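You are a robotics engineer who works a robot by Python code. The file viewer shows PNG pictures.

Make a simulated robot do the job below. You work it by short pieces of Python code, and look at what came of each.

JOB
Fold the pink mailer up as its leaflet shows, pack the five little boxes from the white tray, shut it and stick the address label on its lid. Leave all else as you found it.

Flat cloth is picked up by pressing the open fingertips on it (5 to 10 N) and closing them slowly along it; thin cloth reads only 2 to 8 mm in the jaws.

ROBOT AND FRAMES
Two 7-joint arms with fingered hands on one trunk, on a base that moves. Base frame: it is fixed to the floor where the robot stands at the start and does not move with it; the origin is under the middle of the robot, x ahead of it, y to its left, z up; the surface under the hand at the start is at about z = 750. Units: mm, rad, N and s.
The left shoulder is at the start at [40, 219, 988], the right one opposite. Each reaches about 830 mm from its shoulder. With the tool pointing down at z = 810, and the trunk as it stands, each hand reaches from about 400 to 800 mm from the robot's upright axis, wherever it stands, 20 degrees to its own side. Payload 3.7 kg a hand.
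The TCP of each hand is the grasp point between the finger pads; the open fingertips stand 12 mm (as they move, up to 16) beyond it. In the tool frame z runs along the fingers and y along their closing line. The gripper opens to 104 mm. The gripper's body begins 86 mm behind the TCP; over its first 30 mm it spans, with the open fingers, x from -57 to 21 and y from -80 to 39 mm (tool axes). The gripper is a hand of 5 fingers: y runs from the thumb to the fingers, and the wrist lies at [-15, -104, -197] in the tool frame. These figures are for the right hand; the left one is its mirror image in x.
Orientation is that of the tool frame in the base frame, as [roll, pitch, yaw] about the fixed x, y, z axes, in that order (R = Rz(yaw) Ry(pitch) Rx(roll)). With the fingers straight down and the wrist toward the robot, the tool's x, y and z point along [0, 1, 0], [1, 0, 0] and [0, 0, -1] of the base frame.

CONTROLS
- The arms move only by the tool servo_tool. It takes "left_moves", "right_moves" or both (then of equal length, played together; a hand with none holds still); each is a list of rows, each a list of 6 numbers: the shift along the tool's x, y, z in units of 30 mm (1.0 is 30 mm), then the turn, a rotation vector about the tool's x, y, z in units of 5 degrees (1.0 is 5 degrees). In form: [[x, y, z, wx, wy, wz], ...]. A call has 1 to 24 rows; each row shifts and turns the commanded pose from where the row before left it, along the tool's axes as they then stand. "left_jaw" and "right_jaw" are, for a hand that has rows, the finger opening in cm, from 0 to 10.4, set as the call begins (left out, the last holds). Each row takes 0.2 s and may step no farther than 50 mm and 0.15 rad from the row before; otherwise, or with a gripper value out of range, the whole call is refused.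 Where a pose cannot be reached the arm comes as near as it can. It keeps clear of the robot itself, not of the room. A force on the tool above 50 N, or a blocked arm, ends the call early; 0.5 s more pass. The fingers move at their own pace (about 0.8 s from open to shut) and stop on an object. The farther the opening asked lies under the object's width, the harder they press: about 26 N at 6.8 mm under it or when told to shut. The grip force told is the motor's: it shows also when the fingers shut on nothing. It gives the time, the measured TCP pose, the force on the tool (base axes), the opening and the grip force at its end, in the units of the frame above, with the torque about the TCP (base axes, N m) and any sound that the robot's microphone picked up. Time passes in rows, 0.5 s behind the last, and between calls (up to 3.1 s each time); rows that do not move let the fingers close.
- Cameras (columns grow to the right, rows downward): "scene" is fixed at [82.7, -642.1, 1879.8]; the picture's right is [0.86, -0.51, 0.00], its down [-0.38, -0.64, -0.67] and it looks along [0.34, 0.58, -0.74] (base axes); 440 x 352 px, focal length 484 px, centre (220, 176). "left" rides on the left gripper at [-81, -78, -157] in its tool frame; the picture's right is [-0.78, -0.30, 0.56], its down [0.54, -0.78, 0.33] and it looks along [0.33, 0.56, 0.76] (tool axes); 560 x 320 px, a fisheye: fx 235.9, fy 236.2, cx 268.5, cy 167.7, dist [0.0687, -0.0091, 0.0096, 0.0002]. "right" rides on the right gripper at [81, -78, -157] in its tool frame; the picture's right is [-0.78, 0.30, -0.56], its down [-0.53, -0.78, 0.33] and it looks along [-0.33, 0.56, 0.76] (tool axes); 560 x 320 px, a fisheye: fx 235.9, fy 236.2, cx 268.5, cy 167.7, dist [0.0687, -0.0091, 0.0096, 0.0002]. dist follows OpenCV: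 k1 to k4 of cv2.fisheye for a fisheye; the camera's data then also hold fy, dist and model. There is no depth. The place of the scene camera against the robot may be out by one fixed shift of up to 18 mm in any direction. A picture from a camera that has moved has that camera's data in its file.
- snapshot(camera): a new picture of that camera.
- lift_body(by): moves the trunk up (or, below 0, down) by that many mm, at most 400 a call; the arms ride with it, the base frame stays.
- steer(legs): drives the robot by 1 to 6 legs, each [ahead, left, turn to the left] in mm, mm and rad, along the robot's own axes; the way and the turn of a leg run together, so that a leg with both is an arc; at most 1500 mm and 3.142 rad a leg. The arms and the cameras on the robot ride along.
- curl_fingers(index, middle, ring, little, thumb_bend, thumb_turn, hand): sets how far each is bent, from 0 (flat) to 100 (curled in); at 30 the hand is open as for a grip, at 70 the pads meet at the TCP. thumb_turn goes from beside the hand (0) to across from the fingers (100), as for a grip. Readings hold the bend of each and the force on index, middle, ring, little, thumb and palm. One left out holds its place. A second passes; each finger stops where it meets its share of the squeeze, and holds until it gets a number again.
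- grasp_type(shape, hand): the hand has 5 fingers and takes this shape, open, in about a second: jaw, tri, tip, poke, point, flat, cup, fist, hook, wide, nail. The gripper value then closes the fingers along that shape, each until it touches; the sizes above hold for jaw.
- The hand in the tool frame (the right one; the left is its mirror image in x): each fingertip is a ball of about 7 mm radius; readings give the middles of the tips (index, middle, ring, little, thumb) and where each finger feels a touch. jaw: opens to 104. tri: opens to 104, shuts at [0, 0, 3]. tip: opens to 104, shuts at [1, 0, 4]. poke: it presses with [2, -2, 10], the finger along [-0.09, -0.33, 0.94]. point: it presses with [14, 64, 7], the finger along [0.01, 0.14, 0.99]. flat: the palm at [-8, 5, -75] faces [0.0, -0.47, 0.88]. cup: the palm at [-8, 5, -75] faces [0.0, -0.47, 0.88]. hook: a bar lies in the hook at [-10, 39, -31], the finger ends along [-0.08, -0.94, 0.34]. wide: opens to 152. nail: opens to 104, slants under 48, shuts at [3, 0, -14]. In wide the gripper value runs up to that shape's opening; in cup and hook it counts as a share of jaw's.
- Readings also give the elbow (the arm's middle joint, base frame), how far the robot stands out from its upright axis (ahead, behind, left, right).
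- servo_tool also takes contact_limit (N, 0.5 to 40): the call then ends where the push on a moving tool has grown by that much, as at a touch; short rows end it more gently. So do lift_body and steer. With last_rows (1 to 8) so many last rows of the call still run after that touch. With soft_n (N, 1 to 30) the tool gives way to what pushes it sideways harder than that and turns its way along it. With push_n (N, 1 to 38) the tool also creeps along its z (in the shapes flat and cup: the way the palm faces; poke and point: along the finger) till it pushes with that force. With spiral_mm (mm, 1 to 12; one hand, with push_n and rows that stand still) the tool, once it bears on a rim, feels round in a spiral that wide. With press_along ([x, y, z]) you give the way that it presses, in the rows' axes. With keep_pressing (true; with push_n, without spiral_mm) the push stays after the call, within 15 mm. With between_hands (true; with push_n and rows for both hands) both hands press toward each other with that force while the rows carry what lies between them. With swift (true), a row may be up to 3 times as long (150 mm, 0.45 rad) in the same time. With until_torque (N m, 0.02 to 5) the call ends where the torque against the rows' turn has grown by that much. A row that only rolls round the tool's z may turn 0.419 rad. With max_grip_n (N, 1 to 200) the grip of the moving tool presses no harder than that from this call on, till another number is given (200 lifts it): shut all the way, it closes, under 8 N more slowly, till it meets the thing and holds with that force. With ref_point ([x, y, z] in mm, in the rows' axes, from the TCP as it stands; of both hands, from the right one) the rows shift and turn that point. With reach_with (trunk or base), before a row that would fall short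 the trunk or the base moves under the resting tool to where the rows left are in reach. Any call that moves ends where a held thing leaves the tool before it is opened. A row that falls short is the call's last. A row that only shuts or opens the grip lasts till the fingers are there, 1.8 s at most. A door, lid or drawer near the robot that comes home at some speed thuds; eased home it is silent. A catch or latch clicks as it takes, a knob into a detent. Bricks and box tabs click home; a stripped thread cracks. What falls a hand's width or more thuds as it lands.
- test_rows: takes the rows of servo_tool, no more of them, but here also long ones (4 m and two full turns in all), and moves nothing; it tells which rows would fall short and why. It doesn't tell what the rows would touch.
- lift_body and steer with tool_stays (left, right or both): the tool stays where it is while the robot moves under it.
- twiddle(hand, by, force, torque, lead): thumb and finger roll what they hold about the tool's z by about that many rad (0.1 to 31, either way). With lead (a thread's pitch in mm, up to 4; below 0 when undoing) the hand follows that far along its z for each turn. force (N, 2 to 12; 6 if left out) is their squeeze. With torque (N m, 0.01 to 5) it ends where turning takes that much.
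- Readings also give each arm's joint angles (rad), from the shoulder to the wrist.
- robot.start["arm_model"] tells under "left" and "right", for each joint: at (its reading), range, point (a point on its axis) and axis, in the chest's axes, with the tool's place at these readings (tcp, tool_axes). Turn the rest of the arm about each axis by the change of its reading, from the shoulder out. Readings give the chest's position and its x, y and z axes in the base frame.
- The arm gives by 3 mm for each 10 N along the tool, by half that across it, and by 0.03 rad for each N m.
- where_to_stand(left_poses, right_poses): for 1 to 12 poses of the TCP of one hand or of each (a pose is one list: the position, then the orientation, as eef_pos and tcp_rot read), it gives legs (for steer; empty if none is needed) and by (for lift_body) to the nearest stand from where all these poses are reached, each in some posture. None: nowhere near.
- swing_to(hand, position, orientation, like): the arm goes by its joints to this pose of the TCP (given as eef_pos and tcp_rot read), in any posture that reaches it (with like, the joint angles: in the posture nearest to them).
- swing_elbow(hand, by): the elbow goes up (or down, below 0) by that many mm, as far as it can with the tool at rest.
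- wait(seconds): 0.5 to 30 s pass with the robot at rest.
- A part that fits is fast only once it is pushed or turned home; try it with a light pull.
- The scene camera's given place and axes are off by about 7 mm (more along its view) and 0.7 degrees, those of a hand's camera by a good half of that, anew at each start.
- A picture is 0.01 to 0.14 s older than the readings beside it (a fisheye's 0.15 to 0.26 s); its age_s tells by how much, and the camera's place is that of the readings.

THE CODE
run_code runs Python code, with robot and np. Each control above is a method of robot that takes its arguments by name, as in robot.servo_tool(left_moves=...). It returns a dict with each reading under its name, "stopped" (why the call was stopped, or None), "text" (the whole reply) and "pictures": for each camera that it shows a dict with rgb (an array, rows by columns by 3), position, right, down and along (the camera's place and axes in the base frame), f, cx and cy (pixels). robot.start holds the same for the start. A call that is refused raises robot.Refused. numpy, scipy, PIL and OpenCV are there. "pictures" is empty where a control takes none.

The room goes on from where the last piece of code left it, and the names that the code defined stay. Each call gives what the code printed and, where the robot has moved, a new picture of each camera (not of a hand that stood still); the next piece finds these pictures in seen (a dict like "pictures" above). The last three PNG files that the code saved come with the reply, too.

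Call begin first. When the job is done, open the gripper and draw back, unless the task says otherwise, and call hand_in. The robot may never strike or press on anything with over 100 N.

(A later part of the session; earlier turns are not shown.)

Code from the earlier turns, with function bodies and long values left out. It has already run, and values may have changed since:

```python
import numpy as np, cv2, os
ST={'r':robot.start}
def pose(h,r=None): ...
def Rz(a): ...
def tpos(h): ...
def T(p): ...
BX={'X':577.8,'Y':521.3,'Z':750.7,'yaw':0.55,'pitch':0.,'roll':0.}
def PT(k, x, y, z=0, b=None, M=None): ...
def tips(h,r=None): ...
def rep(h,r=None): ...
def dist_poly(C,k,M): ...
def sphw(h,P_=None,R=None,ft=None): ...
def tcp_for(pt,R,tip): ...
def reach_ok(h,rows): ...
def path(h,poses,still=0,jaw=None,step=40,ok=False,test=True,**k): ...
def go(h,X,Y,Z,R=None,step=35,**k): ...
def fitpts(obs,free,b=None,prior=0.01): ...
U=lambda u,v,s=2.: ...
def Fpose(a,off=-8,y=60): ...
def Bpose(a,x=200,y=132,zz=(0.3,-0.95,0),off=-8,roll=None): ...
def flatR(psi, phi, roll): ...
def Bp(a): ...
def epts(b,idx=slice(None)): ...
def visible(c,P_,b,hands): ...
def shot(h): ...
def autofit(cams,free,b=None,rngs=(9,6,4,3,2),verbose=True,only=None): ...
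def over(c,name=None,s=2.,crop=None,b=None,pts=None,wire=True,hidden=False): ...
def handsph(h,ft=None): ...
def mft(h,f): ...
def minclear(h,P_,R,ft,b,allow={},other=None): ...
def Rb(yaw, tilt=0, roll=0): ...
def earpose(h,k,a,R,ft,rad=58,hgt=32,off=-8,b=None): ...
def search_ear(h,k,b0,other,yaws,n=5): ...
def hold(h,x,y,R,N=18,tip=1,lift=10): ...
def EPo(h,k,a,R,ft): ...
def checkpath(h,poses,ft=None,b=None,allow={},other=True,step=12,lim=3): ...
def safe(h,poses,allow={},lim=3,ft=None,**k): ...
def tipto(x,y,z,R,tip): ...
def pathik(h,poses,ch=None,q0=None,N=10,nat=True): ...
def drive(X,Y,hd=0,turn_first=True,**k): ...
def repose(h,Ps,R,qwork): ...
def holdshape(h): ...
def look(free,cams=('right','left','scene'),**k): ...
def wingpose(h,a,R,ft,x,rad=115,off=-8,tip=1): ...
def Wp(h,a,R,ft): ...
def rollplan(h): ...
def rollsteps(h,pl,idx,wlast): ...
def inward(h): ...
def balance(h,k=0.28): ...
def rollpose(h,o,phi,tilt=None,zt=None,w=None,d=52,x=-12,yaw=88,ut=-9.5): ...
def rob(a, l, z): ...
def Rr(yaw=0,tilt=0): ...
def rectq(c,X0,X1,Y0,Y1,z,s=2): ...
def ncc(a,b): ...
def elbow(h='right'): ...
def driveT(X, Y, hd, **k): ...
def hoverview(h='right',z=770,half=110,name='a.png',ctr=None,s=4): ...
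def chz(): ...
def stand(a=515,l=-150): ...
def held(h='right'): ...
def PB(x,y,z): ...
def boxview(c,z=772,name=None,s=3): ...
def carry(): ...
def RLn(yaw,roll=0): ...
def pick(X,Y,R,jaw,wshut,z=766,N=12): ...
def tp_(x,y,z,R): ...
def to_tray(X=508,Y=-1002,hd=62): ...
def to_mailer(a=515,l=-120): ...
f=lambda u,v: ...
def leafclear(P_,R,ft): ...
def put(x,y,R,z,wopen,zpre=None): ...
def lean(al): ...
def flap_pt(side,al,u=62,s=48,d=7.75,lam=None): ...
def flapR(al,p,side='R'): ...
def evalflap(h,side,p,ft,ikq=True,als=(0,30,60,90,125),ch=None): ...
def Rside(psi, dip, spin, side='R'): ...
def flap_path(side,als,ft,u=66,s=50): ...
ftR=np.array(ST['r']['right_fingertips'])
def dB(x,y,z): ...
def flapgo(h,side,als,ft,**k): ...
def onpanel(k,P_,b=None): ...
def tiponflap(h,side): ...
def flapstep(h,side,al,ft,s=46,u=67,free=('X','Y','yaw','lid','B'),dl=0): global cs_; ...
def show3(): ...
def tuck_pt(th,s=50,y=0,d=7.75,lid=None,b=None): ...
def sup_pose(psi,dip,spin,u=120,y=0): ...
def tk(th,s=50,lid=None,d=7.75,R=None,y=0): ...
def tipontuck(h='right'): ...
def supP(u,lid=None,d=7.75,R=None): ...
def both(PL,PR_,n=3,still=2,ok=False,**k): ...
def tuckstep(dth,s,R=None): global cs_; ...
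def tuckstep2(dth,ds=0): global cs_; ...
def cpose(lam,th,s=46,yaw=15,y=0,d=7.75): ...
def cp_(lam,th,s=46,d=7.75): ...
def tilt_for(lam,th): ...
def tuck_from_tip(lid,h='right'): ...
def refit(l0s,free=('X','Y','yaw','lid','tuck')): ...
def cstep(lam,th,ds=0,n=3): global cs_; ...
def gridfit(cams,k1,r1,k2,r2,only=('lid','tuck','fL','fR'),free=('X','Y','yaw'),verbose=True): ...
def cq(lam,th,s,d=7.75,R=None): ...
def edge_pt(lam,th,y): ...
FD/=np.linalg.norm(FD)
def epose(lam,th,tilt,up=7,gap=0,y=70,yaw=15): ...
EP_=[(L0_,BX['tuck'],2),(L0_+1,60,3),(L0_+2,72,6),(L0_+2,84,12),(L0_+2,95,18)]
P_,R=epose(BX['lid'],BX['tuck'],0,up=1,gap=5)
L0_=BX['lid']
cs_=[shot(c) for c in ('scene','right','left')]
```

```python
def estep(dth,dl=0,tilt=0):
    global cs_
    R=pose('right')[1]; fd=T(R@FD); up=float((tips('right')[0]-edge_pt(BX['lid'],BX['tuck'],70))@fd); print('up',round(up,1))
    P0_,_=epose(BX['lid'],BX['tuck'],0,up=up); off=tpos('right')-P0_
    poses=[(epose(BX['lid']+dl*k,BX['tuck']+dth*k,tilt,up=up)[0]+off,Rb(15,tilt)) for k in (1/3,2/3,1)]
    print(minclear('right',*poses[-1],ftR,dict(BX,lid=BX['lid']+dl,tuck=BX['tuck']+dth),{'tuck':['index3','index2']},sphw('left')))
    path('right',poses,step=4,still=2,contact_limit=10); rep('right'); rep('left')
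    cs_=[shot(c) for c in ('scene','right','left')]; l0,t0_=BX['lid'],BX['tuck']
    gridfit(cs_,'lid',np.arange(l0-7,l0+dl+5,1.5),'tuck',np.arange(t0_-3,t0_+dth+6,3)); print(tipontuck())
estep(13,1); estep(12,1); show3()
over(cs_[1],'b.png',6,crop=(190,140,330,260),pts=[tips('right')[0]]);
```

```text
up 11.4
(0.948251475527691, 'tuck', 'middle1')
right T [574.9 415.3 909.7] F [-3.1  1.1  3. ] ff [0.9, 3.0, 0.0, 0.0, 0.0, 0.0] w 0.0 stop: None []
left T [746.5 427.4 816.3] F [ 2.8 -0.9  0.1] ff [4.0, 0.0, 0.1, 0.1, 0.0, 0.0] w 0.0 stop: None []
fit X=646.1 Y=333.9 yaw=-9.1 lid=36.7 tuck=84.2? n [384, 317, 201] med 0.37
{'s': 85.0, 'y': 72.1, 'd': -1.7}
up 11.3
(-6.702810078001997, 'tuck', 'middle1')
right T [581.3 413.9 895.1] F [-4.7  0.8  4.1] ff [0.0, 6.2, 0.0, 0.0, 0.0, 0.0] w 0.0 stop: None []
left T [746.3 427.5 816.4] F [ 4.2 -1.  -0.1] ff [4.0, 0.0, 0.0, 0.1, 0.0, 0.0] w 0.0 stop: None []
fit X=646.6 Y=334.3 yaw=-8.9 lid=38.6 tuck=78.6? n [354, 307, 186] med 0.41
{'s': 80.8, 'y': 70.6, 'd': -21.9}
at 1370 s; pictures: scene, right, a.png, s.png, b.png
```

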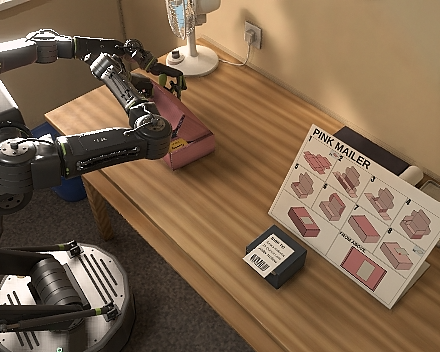

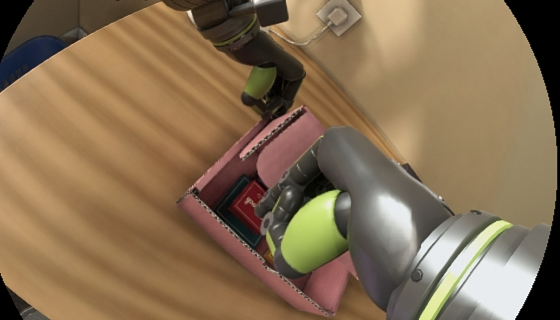

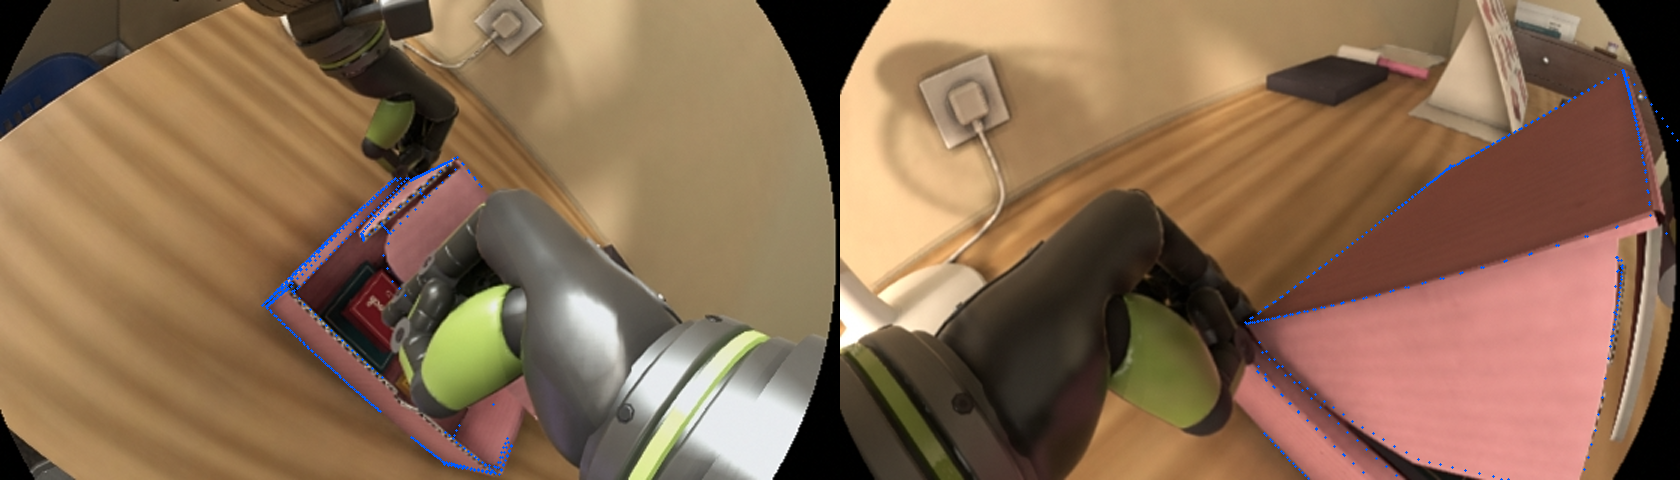

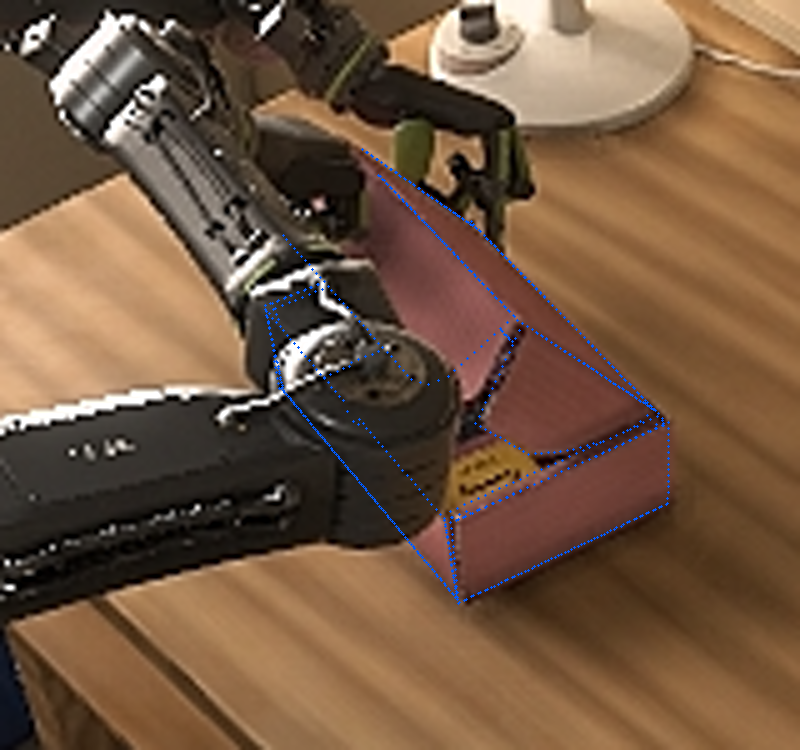

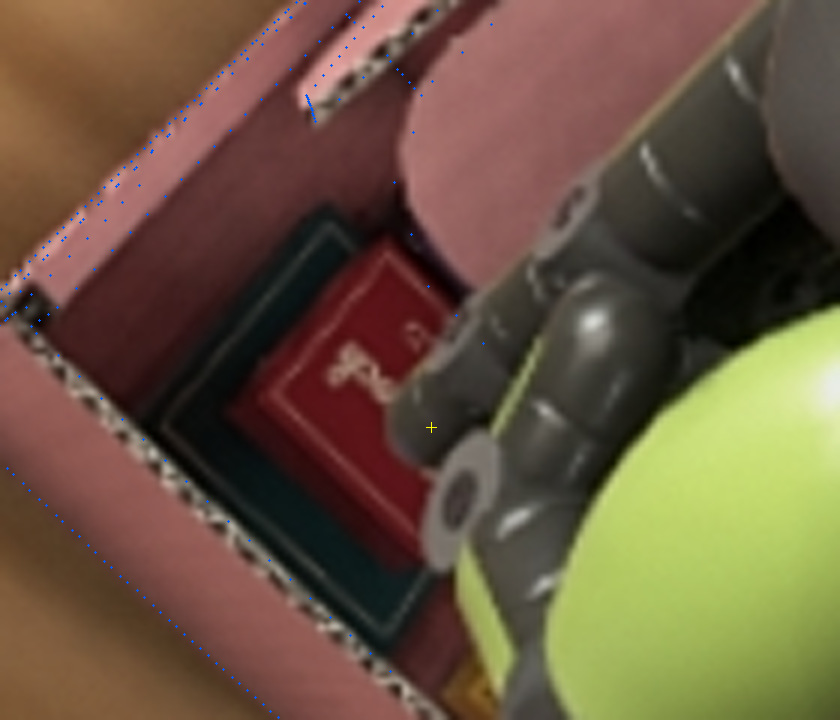

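```python
print(gridfit(cs_,'lid',np.arange(35,42,1.0),'tuck',np.arange(90,120,2)),tipontuck()); show3()
over(cs_[1],'b.png',6,crop=(190,90,380,320),pts=[tips('right')[0]]);
```

```text
fit X=646.5 Y=334.3 yaw=-8.9 lid=38.6 tuck=117.4 n [360, 305, 180] med 0.42
(np.float32(54.478935), np.float64(39.0), np.int64(116)) {'s': 76.8, 'y': 70.7, 'd': 33.5}
at 1370 s; pictures: a.png, s.png, b.png
```

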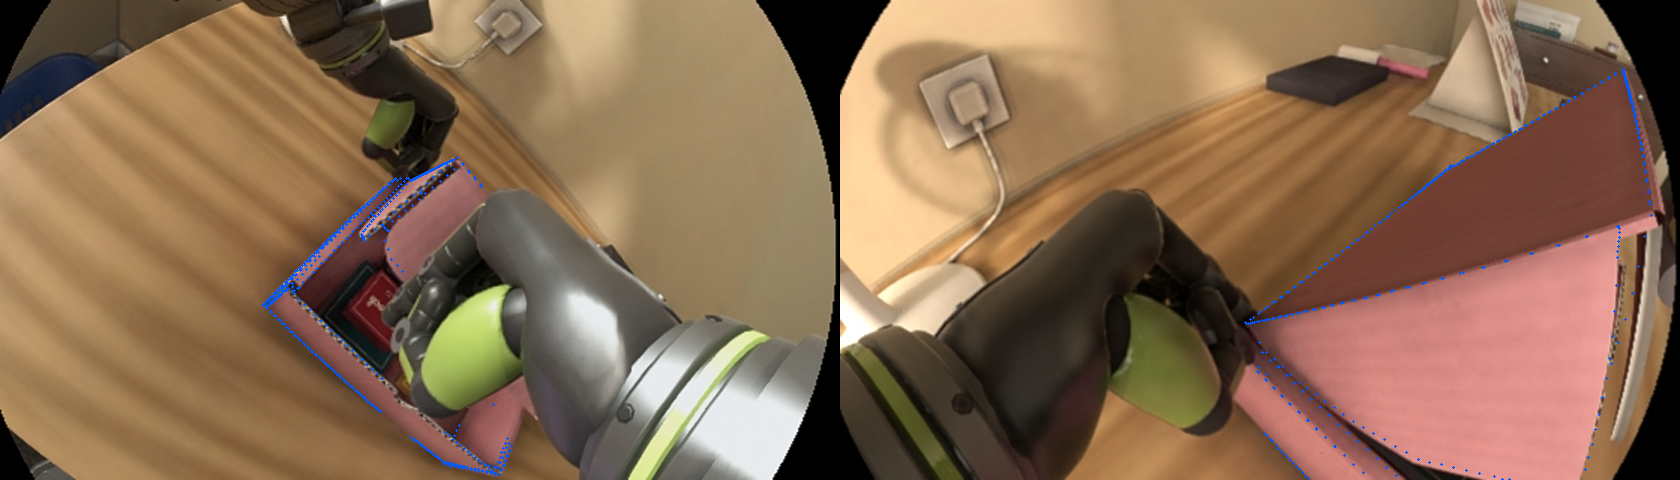

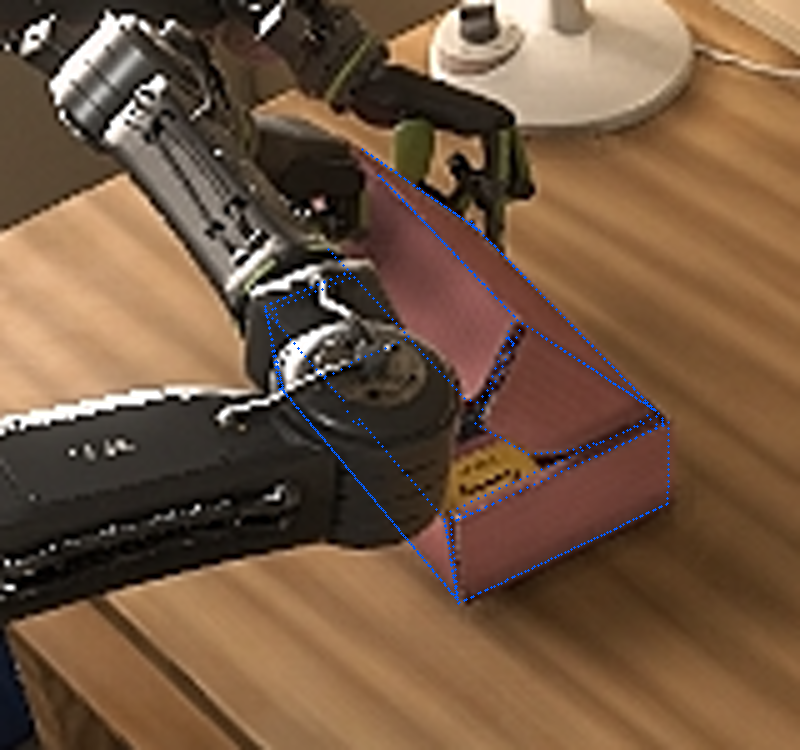

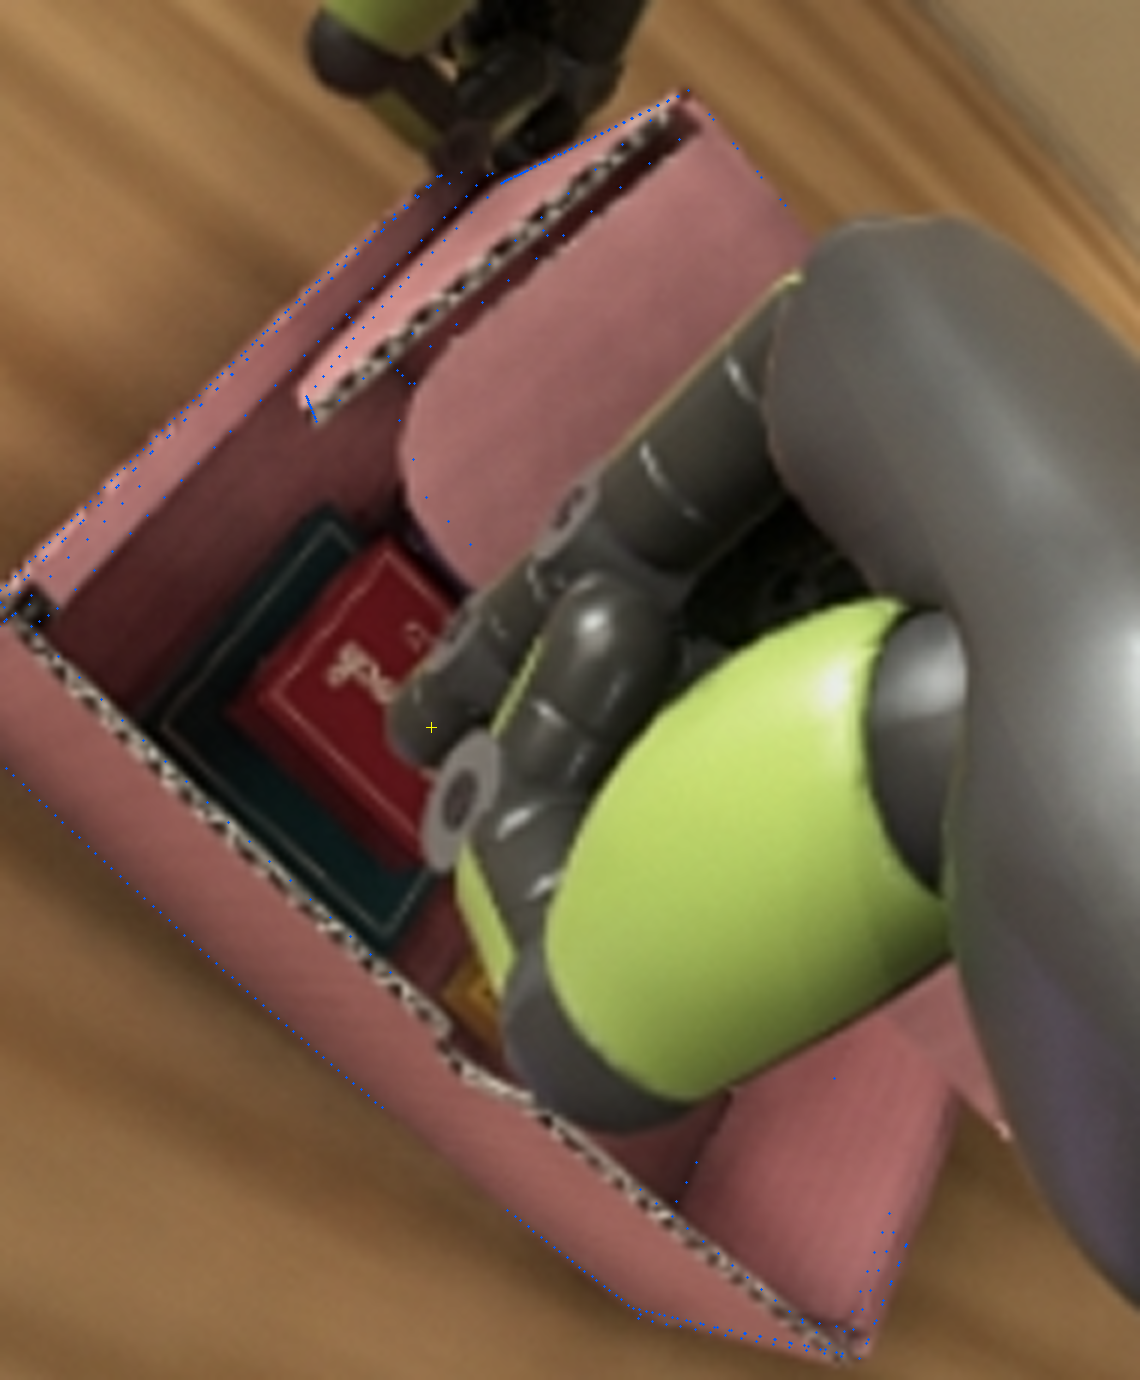

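```python
p0=tpos('right'); R0=pose('right')[1]
path('right',[(p0+dB(-10,0,12),R0),(p0+dB(-28,0,30),R0),(p0+dB(-45,0,55),R0)],step=6,still=3); rep('right'); rep('left')
cs_=[shot(c) for c in ('scene','right','left')]
print(gridfit(cs_,'lid',np.arange(32,44,1.5),'tuck',np.arange(60,96,2.5)),tipontuck()); autofit(cs_,['X','Y','yaw','lid','tuck','B','F','fL','fR'],rngs=(4,3,2)); show3()
```

```text
right T [538.5 420.1 949.1] F [ 0.1 -0.1  0.1] ff [0.0, 0.0, 0.0, 0.0, 0.0, 0.1] w 0.0 stop: None []
left T [745.9 426.2 815.6] F [0.1 1.1 0.9] ff [0.1, 0.1, 0.0, 0.0, 1.2, 0.1] w 0.0 stop: None []
fit X=645.2 Y=333.3 yaw=-6.9 lid=38.1 tuck=70.7? n [388, 274, 133] med 0.37
(np.float32(45.915733), np.float64(39.5), np.float64(77.5)) {'s': 98.5, 'y': 75.5, 'd': 29.8}
fit X=646.4 Y=332.8 yaw=-6.5 lid=35.2 tuck=69.9 B=91.6 F=87.7 fL=88.8 fR=86.7? n [382, 258, 172] med 0.33
at 1373 s; pictures: scene, right, a.png, s.png
```

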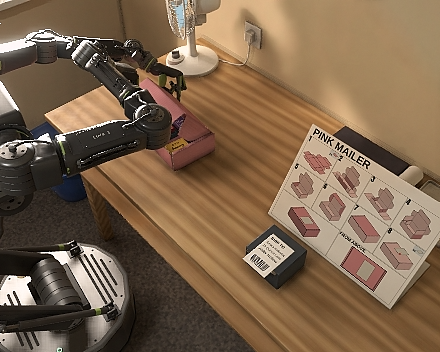

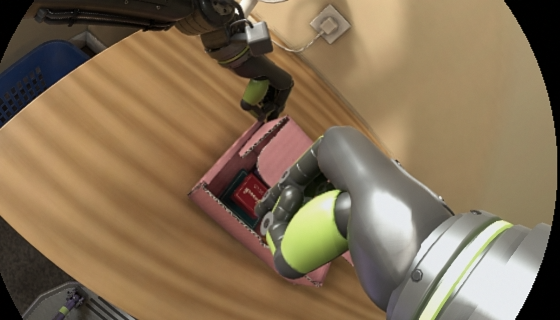

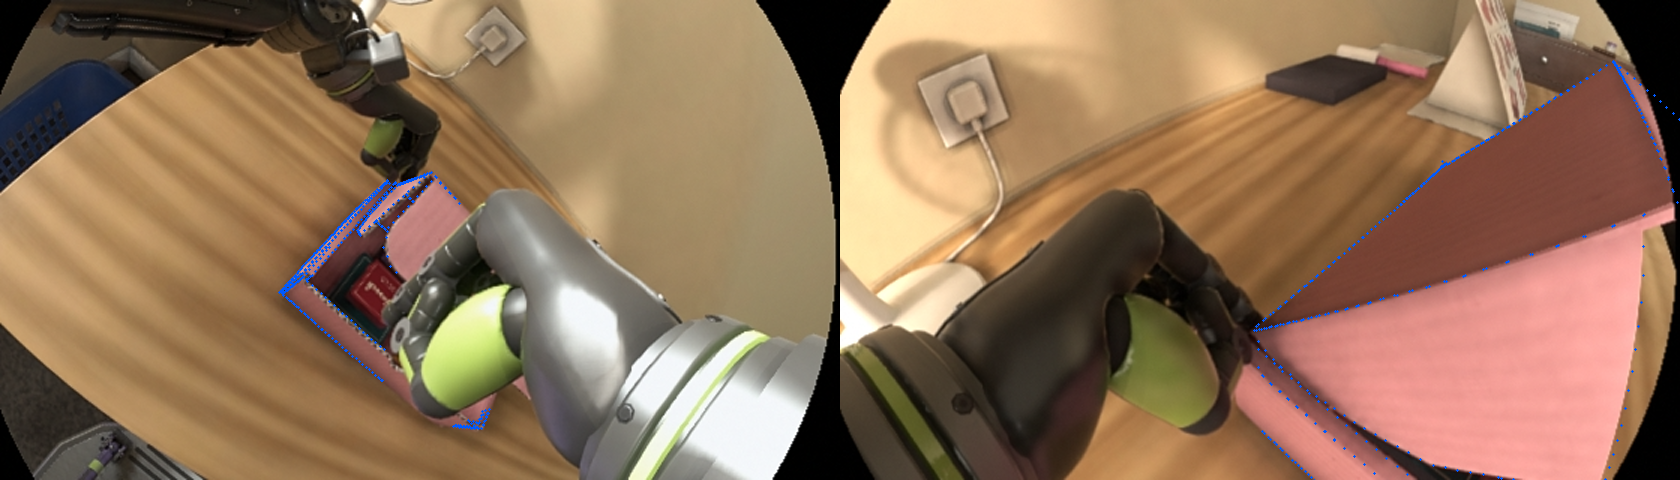

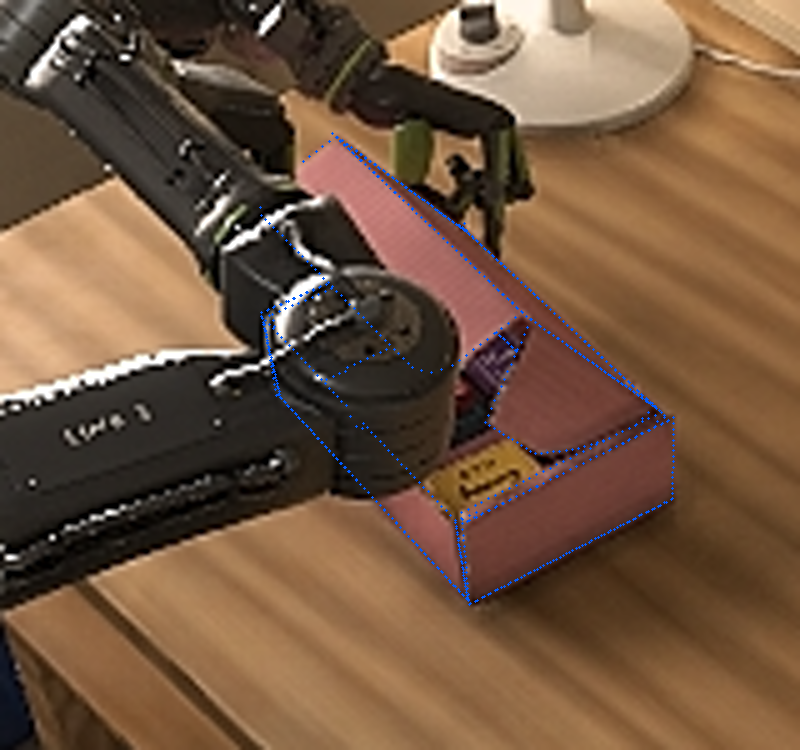

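```python
BX.update(fR=88.5,fL=90,tuck=71)
YP=75
def tilt_for(lam,th): return float(np.interp(lam+th,[100,130,168],[22,36,55]))
def cp_(lam,th,s=44,d=7.75):
    pt,b=tuck_pt(th,s=s,lid=lam,y=YP,d=d); R=Rb(20,tilt_for(lam,th)); return (tcp_for(pt,R,ftR[0]),R)
CP=[(36,71),(42,82),(50,92),(56,100),(61,105),(67,104)]
for l,t in CP:
    P_,R=cp_(l,t); print(l,t,minclear('right',P_,R,ftR,dict(BX,lid=l,tuck=t),{'tuck':['index3']},sphw('left')))
print(pathik('right',[cp_(l,t) for l,t in CP],q0=ST['r']['right_joint angles']))
P0_,R0_=cp_(BX['lid'],BX['tuck'],d=14)
safe('right',[(tpos('right')+dB(0,0,25),pose('right')[1]),(P0_+dB(-8,0,22),R0_),(P0_,R0_)],step=15,lim=2,still=2)
cs_=[shot(c) for c in ('scene','right','left')]; gridfit(cs_,'lid',np.arange(32,41,1.5),'tuck',np.arange(62,82,2.5)); print(tipontuck())
def cstep(lam,th,ds=0,n=3,s=None):
    global cs_
    l0,t0_=BX['lid'],BX['tuck']; t=tipontuck(); PRs=[]; s0=t['s'] if s is None else s
    for i in range(1,n+1):
        k=i/n; PRs.append(cp_(l0+(lam-l0)*k,t0_+(th-t0_)*k,s=s0+ds*k,d=7.75-0.5*k))
    path('right',PRs,step=4,still=2,contact_limit=12); rep('right'); rep('left')
    cs_=[shot(c) for c in ('scene','right','left')]
    gridfit(cs_,'lid',np.arange(lam-6,lam+7,1.5),'tuck',np.arange(th-15,th+13,3))
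    print('   ',tipontuck(),'tuck by tip %.1f'%tuck_from_tip(BX['lid']),'backstop',np.round(onpanel('B',tips('left')[0])-[79.2,0,0],1))
path('right',[cp_(BX['lid'],BX['tuck'],d=7)],step=4)
cstep(42,82,s=44); show3()
```

```text
36 71 (13.78488104402097, 'tuck', 'index2')
42 82 (12.053827364271779, 'tuck', 'index2')
50 92 (9.860621487496974, 'tuck', 'index2')
56 100 (7.937245757551729, 'tuck', 'index2')
61 105 (6.457542035998985, 'tuck', 'index2')
67 104 (5.278751590068005, 'tuck', 'index2')
(0.45, [1.41, 0.27, -1.56, 2.01, 0.35, -1.4, 1.44], [1.06, 0.26, -1.95, 1.87, -0.72, -1.44, 1.86])
fit X=646.4 Y=332.3 yaw=-6.3 lid=35.2 tuck=71.6 n [373, 255, 167] med 0.33
{'s': 45.7, 'y': 74.3, 'd': 13.5}
right T [582.7 415.  923.7] F [-1.  -0.1  1.2] ff [0.9, 0.0, 0.1, 0.0, 0.1, 0.1] w 0.0 stop: None []
left T [745.7 425.7 815.9] F [0.7 0.9 1.1] ff [0.0, 0.1, 0.0, 0.0, 1.3, 0.1] w 0.0 stop: None []
fit X=646.6 Y=332.6 yaw=-6.6 lid=42.1 tuck=80.8 n [358, 201, 163] med 0.36
    {'s': 43.0, 'y': 77.0, 'd': 10.2} tuck by tip 77.6 backstop [ 64.5 100.3  -8.6]
at 1379 s; pictures: scene, right, a.png, s.png
```

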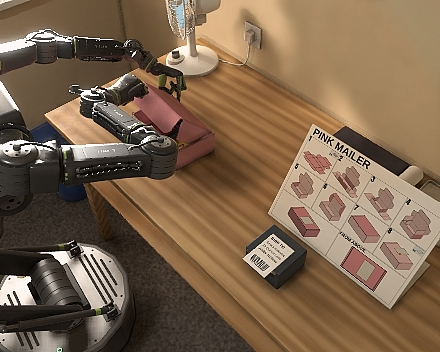

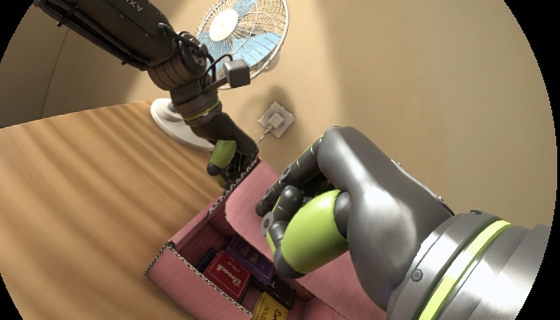

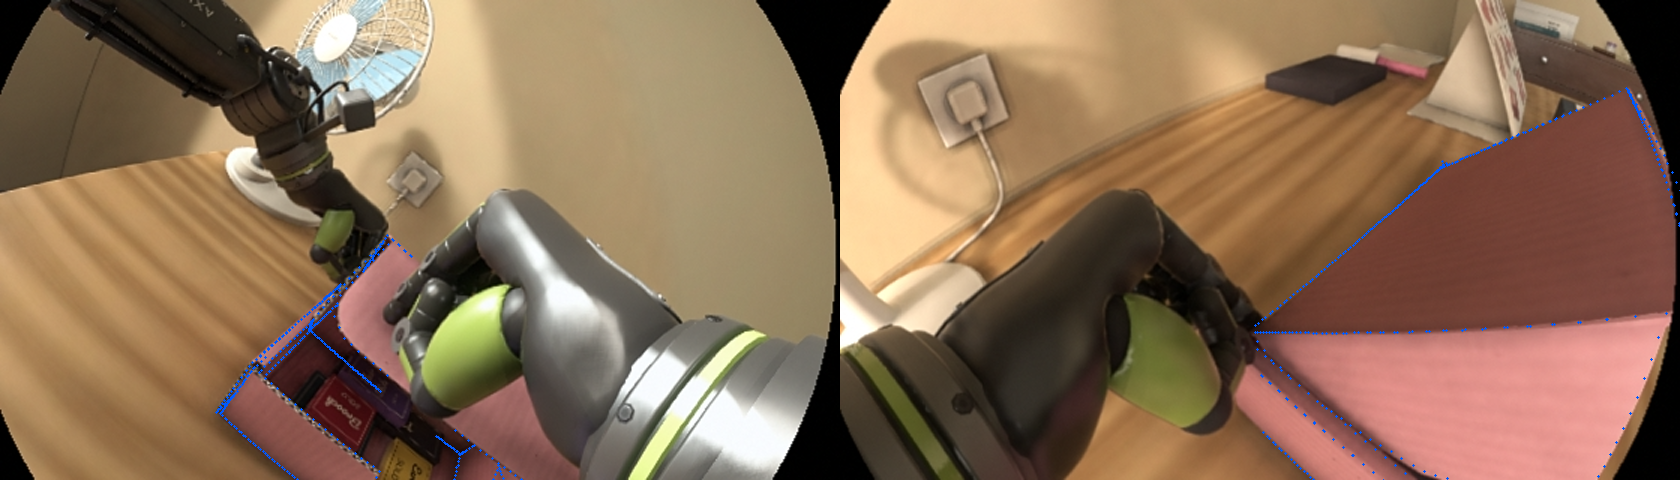

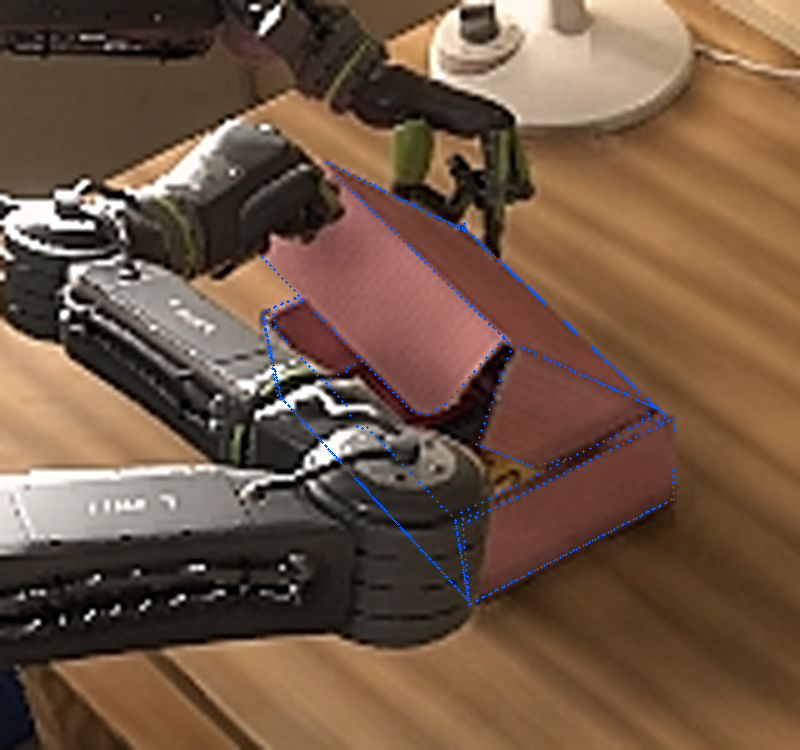

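```python
cstep(49,94); cstep(56,104); show3()
def tuck_edge():
    return [np.round(Rz(-BX['yaw'])@(edge_pt(BX['lid'],BX['tuck'],y)-PB(0,0,0)),1).tolist() for y in (0,)], np.round(Rz(-BX['yaw'])@(PT('F',-154.2,0,0.75)-PB(0,0,0)),1)
print(tuck_edge())
```

```text
right T [579.6 412.5 893.3] F [-1.8 -0.1  1.9] ff [2.2, 0.0, 0.0, 0.1, 0.0, 0.0] w 0.0 stop: None []
left T [746.1 425.8 815.5] F [ 1.2 -0.3  0.8] ff [1.1, 0.0, 0.0, 0.0, 0.0, 0.0] w 0.0 stop: None []
fit X=650.3 Y=331.8 yaw=-7.2 lid=48.7 tuck=60.5 n [365, 184, 158] med 0.39
    {'s': 46.4, 'y': 73.4, 'd': -18.0} tuck by tip 90.6 backstop [ 64.1 101.4  -5.5]
right T [583.9 412.1 867.9] F [-2.6  0.6  1.8] ff [2.9, 0.0, 0.0, 0.0, 0.1, 0.1] w 0.0 stop: None []
left T [746.1 425.9 815.5] F [2.1 0.  0.2] ff [1.5, 0.1, 0.1, 0.0, 0.1, 0.0] w 0.0 stop: None []
fit X=649.6 Y=331.9 yaw=-7.0 lid=55.8 tuck=115.4 n [361, 133, 179] med 0.35
    {'s': 47.6, 'y': 73.2, 'd': 18.4} tuck by tip 103.1 backstop [ 64.  101.2  -6.4]
([[-62.3, -0.0, 839.3]], array([-81.5,  -0. , 825.7]))
at 1385 s; pictures: scene, right, a.png, s.png
```

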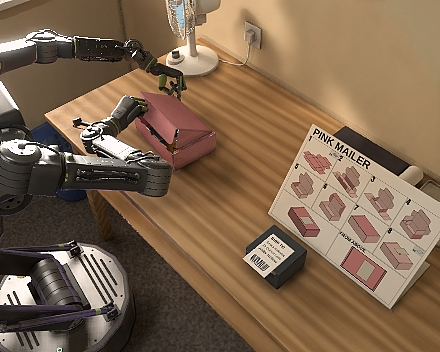

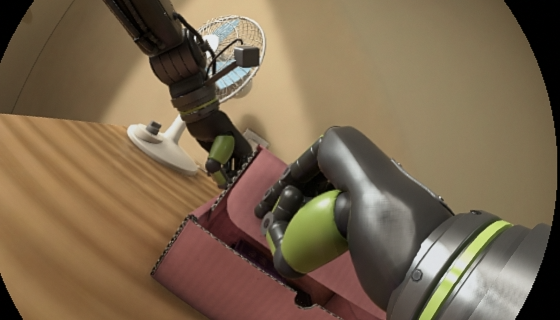

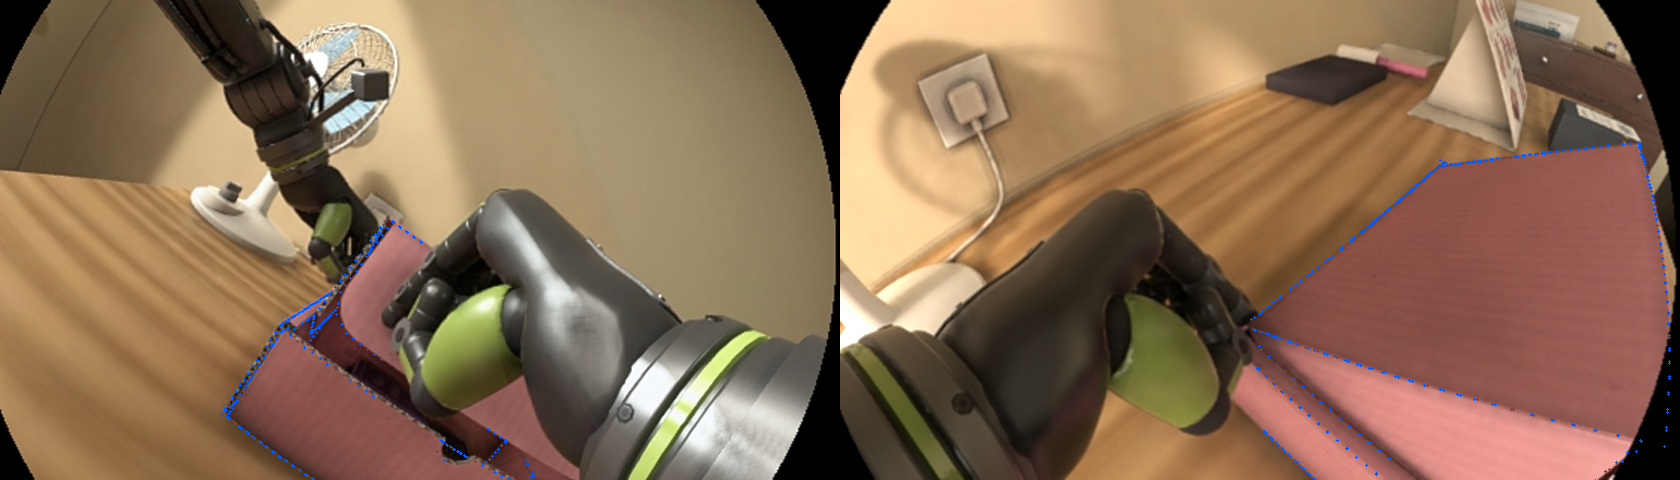

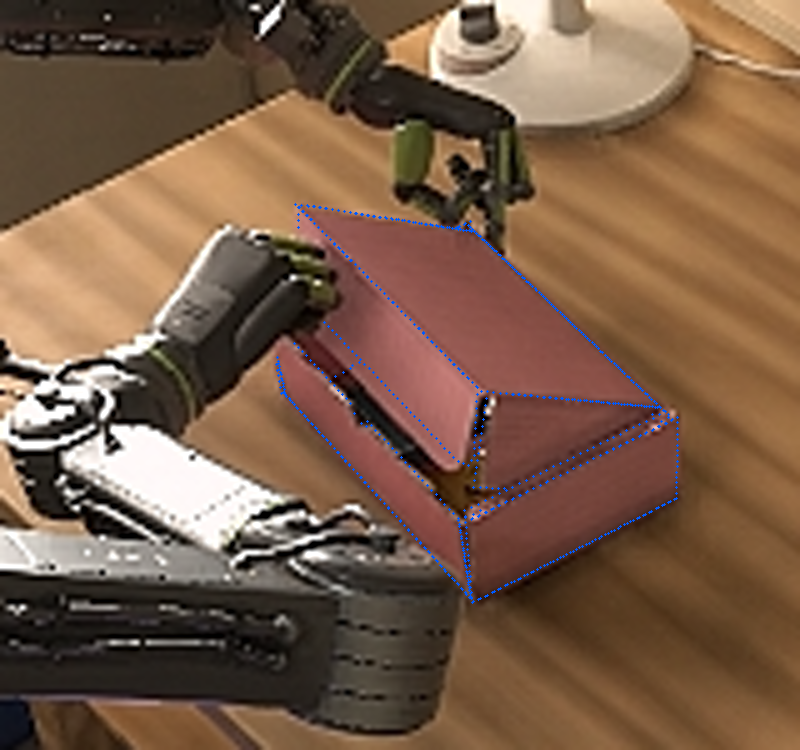

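```python
BX['tuck']=tuck_from_tip(BX['lid']); autofit(cs_,['X','Y','yaw','lid','B','F'],rngs=(3,2)); BX['tuck']=tuck_from_tip(BX['lid']); print(BX['tuck'],tipontuck(),tuck_edge())
over(cs_[0],'s.png',10,crop=(130,85,220,175)); over(cs_[1],'b.png',5,crop=(140,130,400,320));
```

```text
fit X=650.6 Y=331.8 yaw=-6.9 lid=54.7 B=92.5 F=87.0 n [367, 133, 177] med 0.35
103.36262939611889 {'s': 50.7, 'y': 73.2, 'd': 7.8} ([[-77.9, -0.0, 843.1]], array([-82.3,  -0. , 825.6]))
at 1385 s; pictures: s.png, b.png
```

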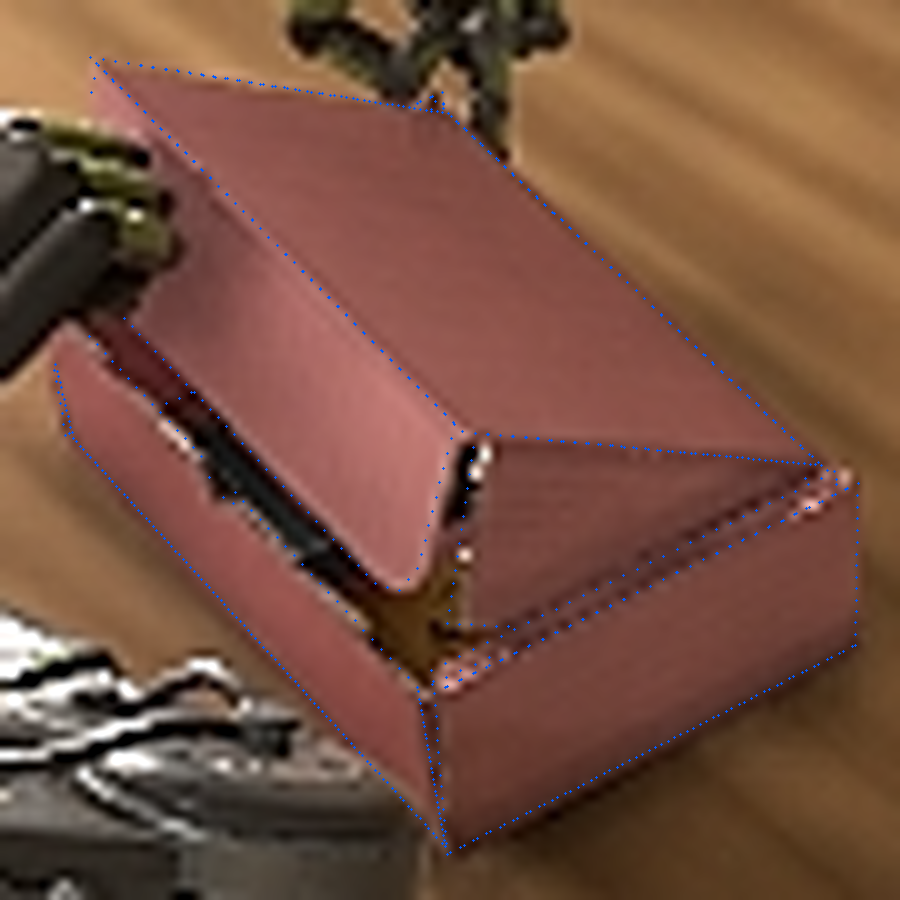

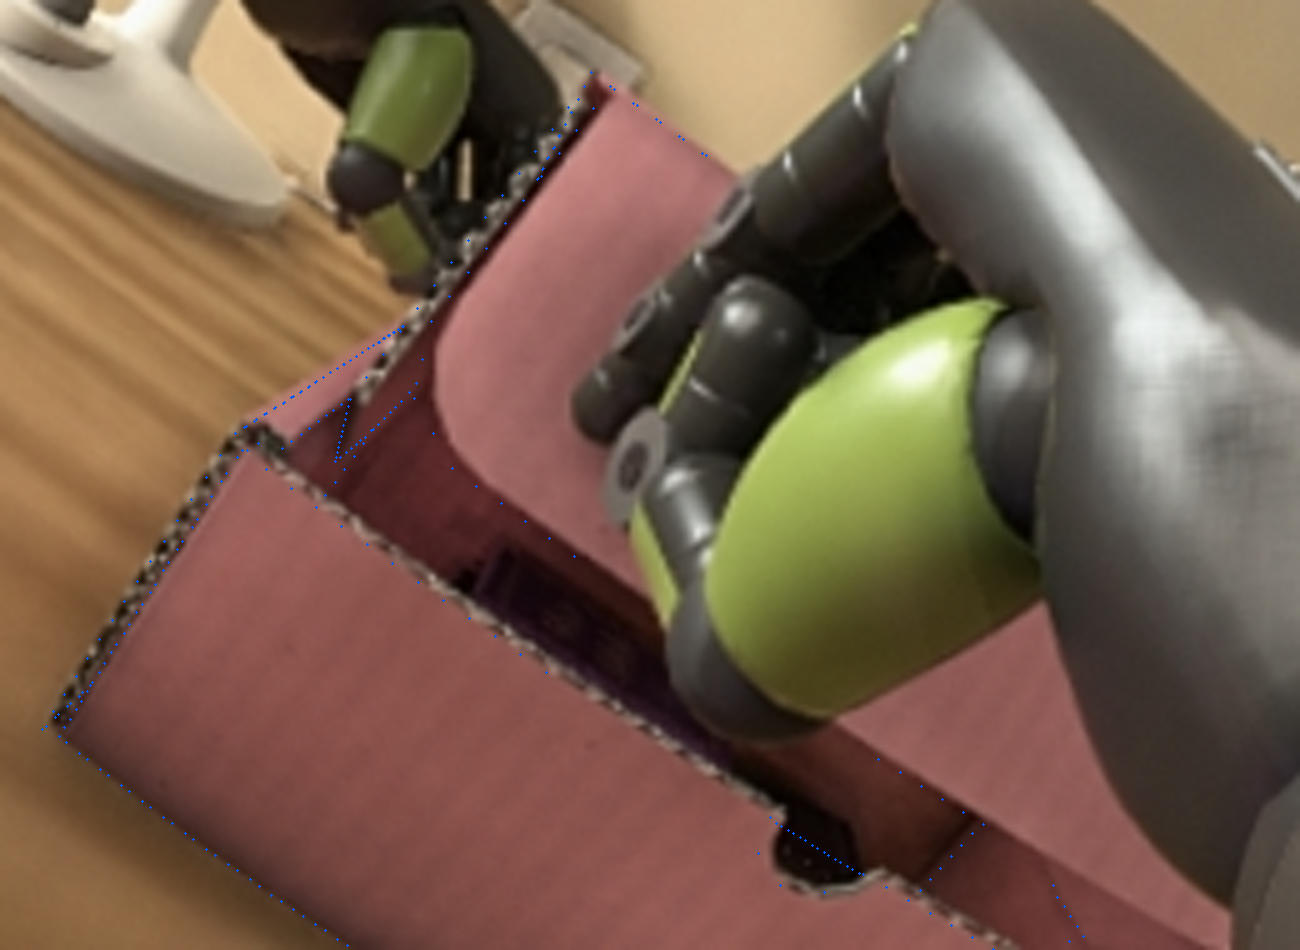

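```python
t=tipontuck(); s0=t['s']; l0=BX['lid']; th0=BX['tuck']
Rk=pose('right')[1]; tr=tips('right')[0]; pr=tpos('right')
def delta(lam,th): return (pr+tuck_pt(th,s=s0,lid=lam,y=t['y'])[0]-tr,Rk)
r=path('right',[delta(l0+2,th0+2),delta(l0+5,th0+2.5),delta(l0+7.5,th0+2.5),delta(l0+9.5,th0+2)],step=3,still=2,contact_limit=4,ok=True); rep('right'); rep('left')
cs_=[shot(c) for c in ('scene','right','left')]
BX['lid']=l0+9.5; BX['tuck']=th0+2
autofit(cs_,['X','Y','yaw','lid'],rngs=(6,4,3,2)); BX['tuck']=tuck_from_tip(BX['lid']); print(BX['tuck'],tipontuck(),tuck_edge())
over(cs_[0],'s.png',10,crop=(130,85,220,175),wire=False); over(cs_[1],'b.png',5,crop=(140,130,400,320),wire=False);
```

```text
right T [581.4 410.7 841.6] F [-1.5  0.   0.9] ff [2.1, 0.1, 0.0, 0.0, 0.0, 0.0] w 0.0 stop: None []
left T [746.2 425.8 815.5] F [ 1.5  0.3 -0. ] ff [1.8, 0.0, 0.0, 0.0, 0.0, 0.1] w 0.0 stop: None []
fit X=651.1 Y=331.8 yaw=-6.9 lid=61.4 n [340, 122, 191] med 0.33
102.65842400824066 {'s': 61.1, 'y': 72.5, 'd': 7.8} ([[-79.7, 0.0, 825.1]], array([-82.3,   0. , 825.6]))
at 1388 s; pictures: scene, right, s.png, b.png
```

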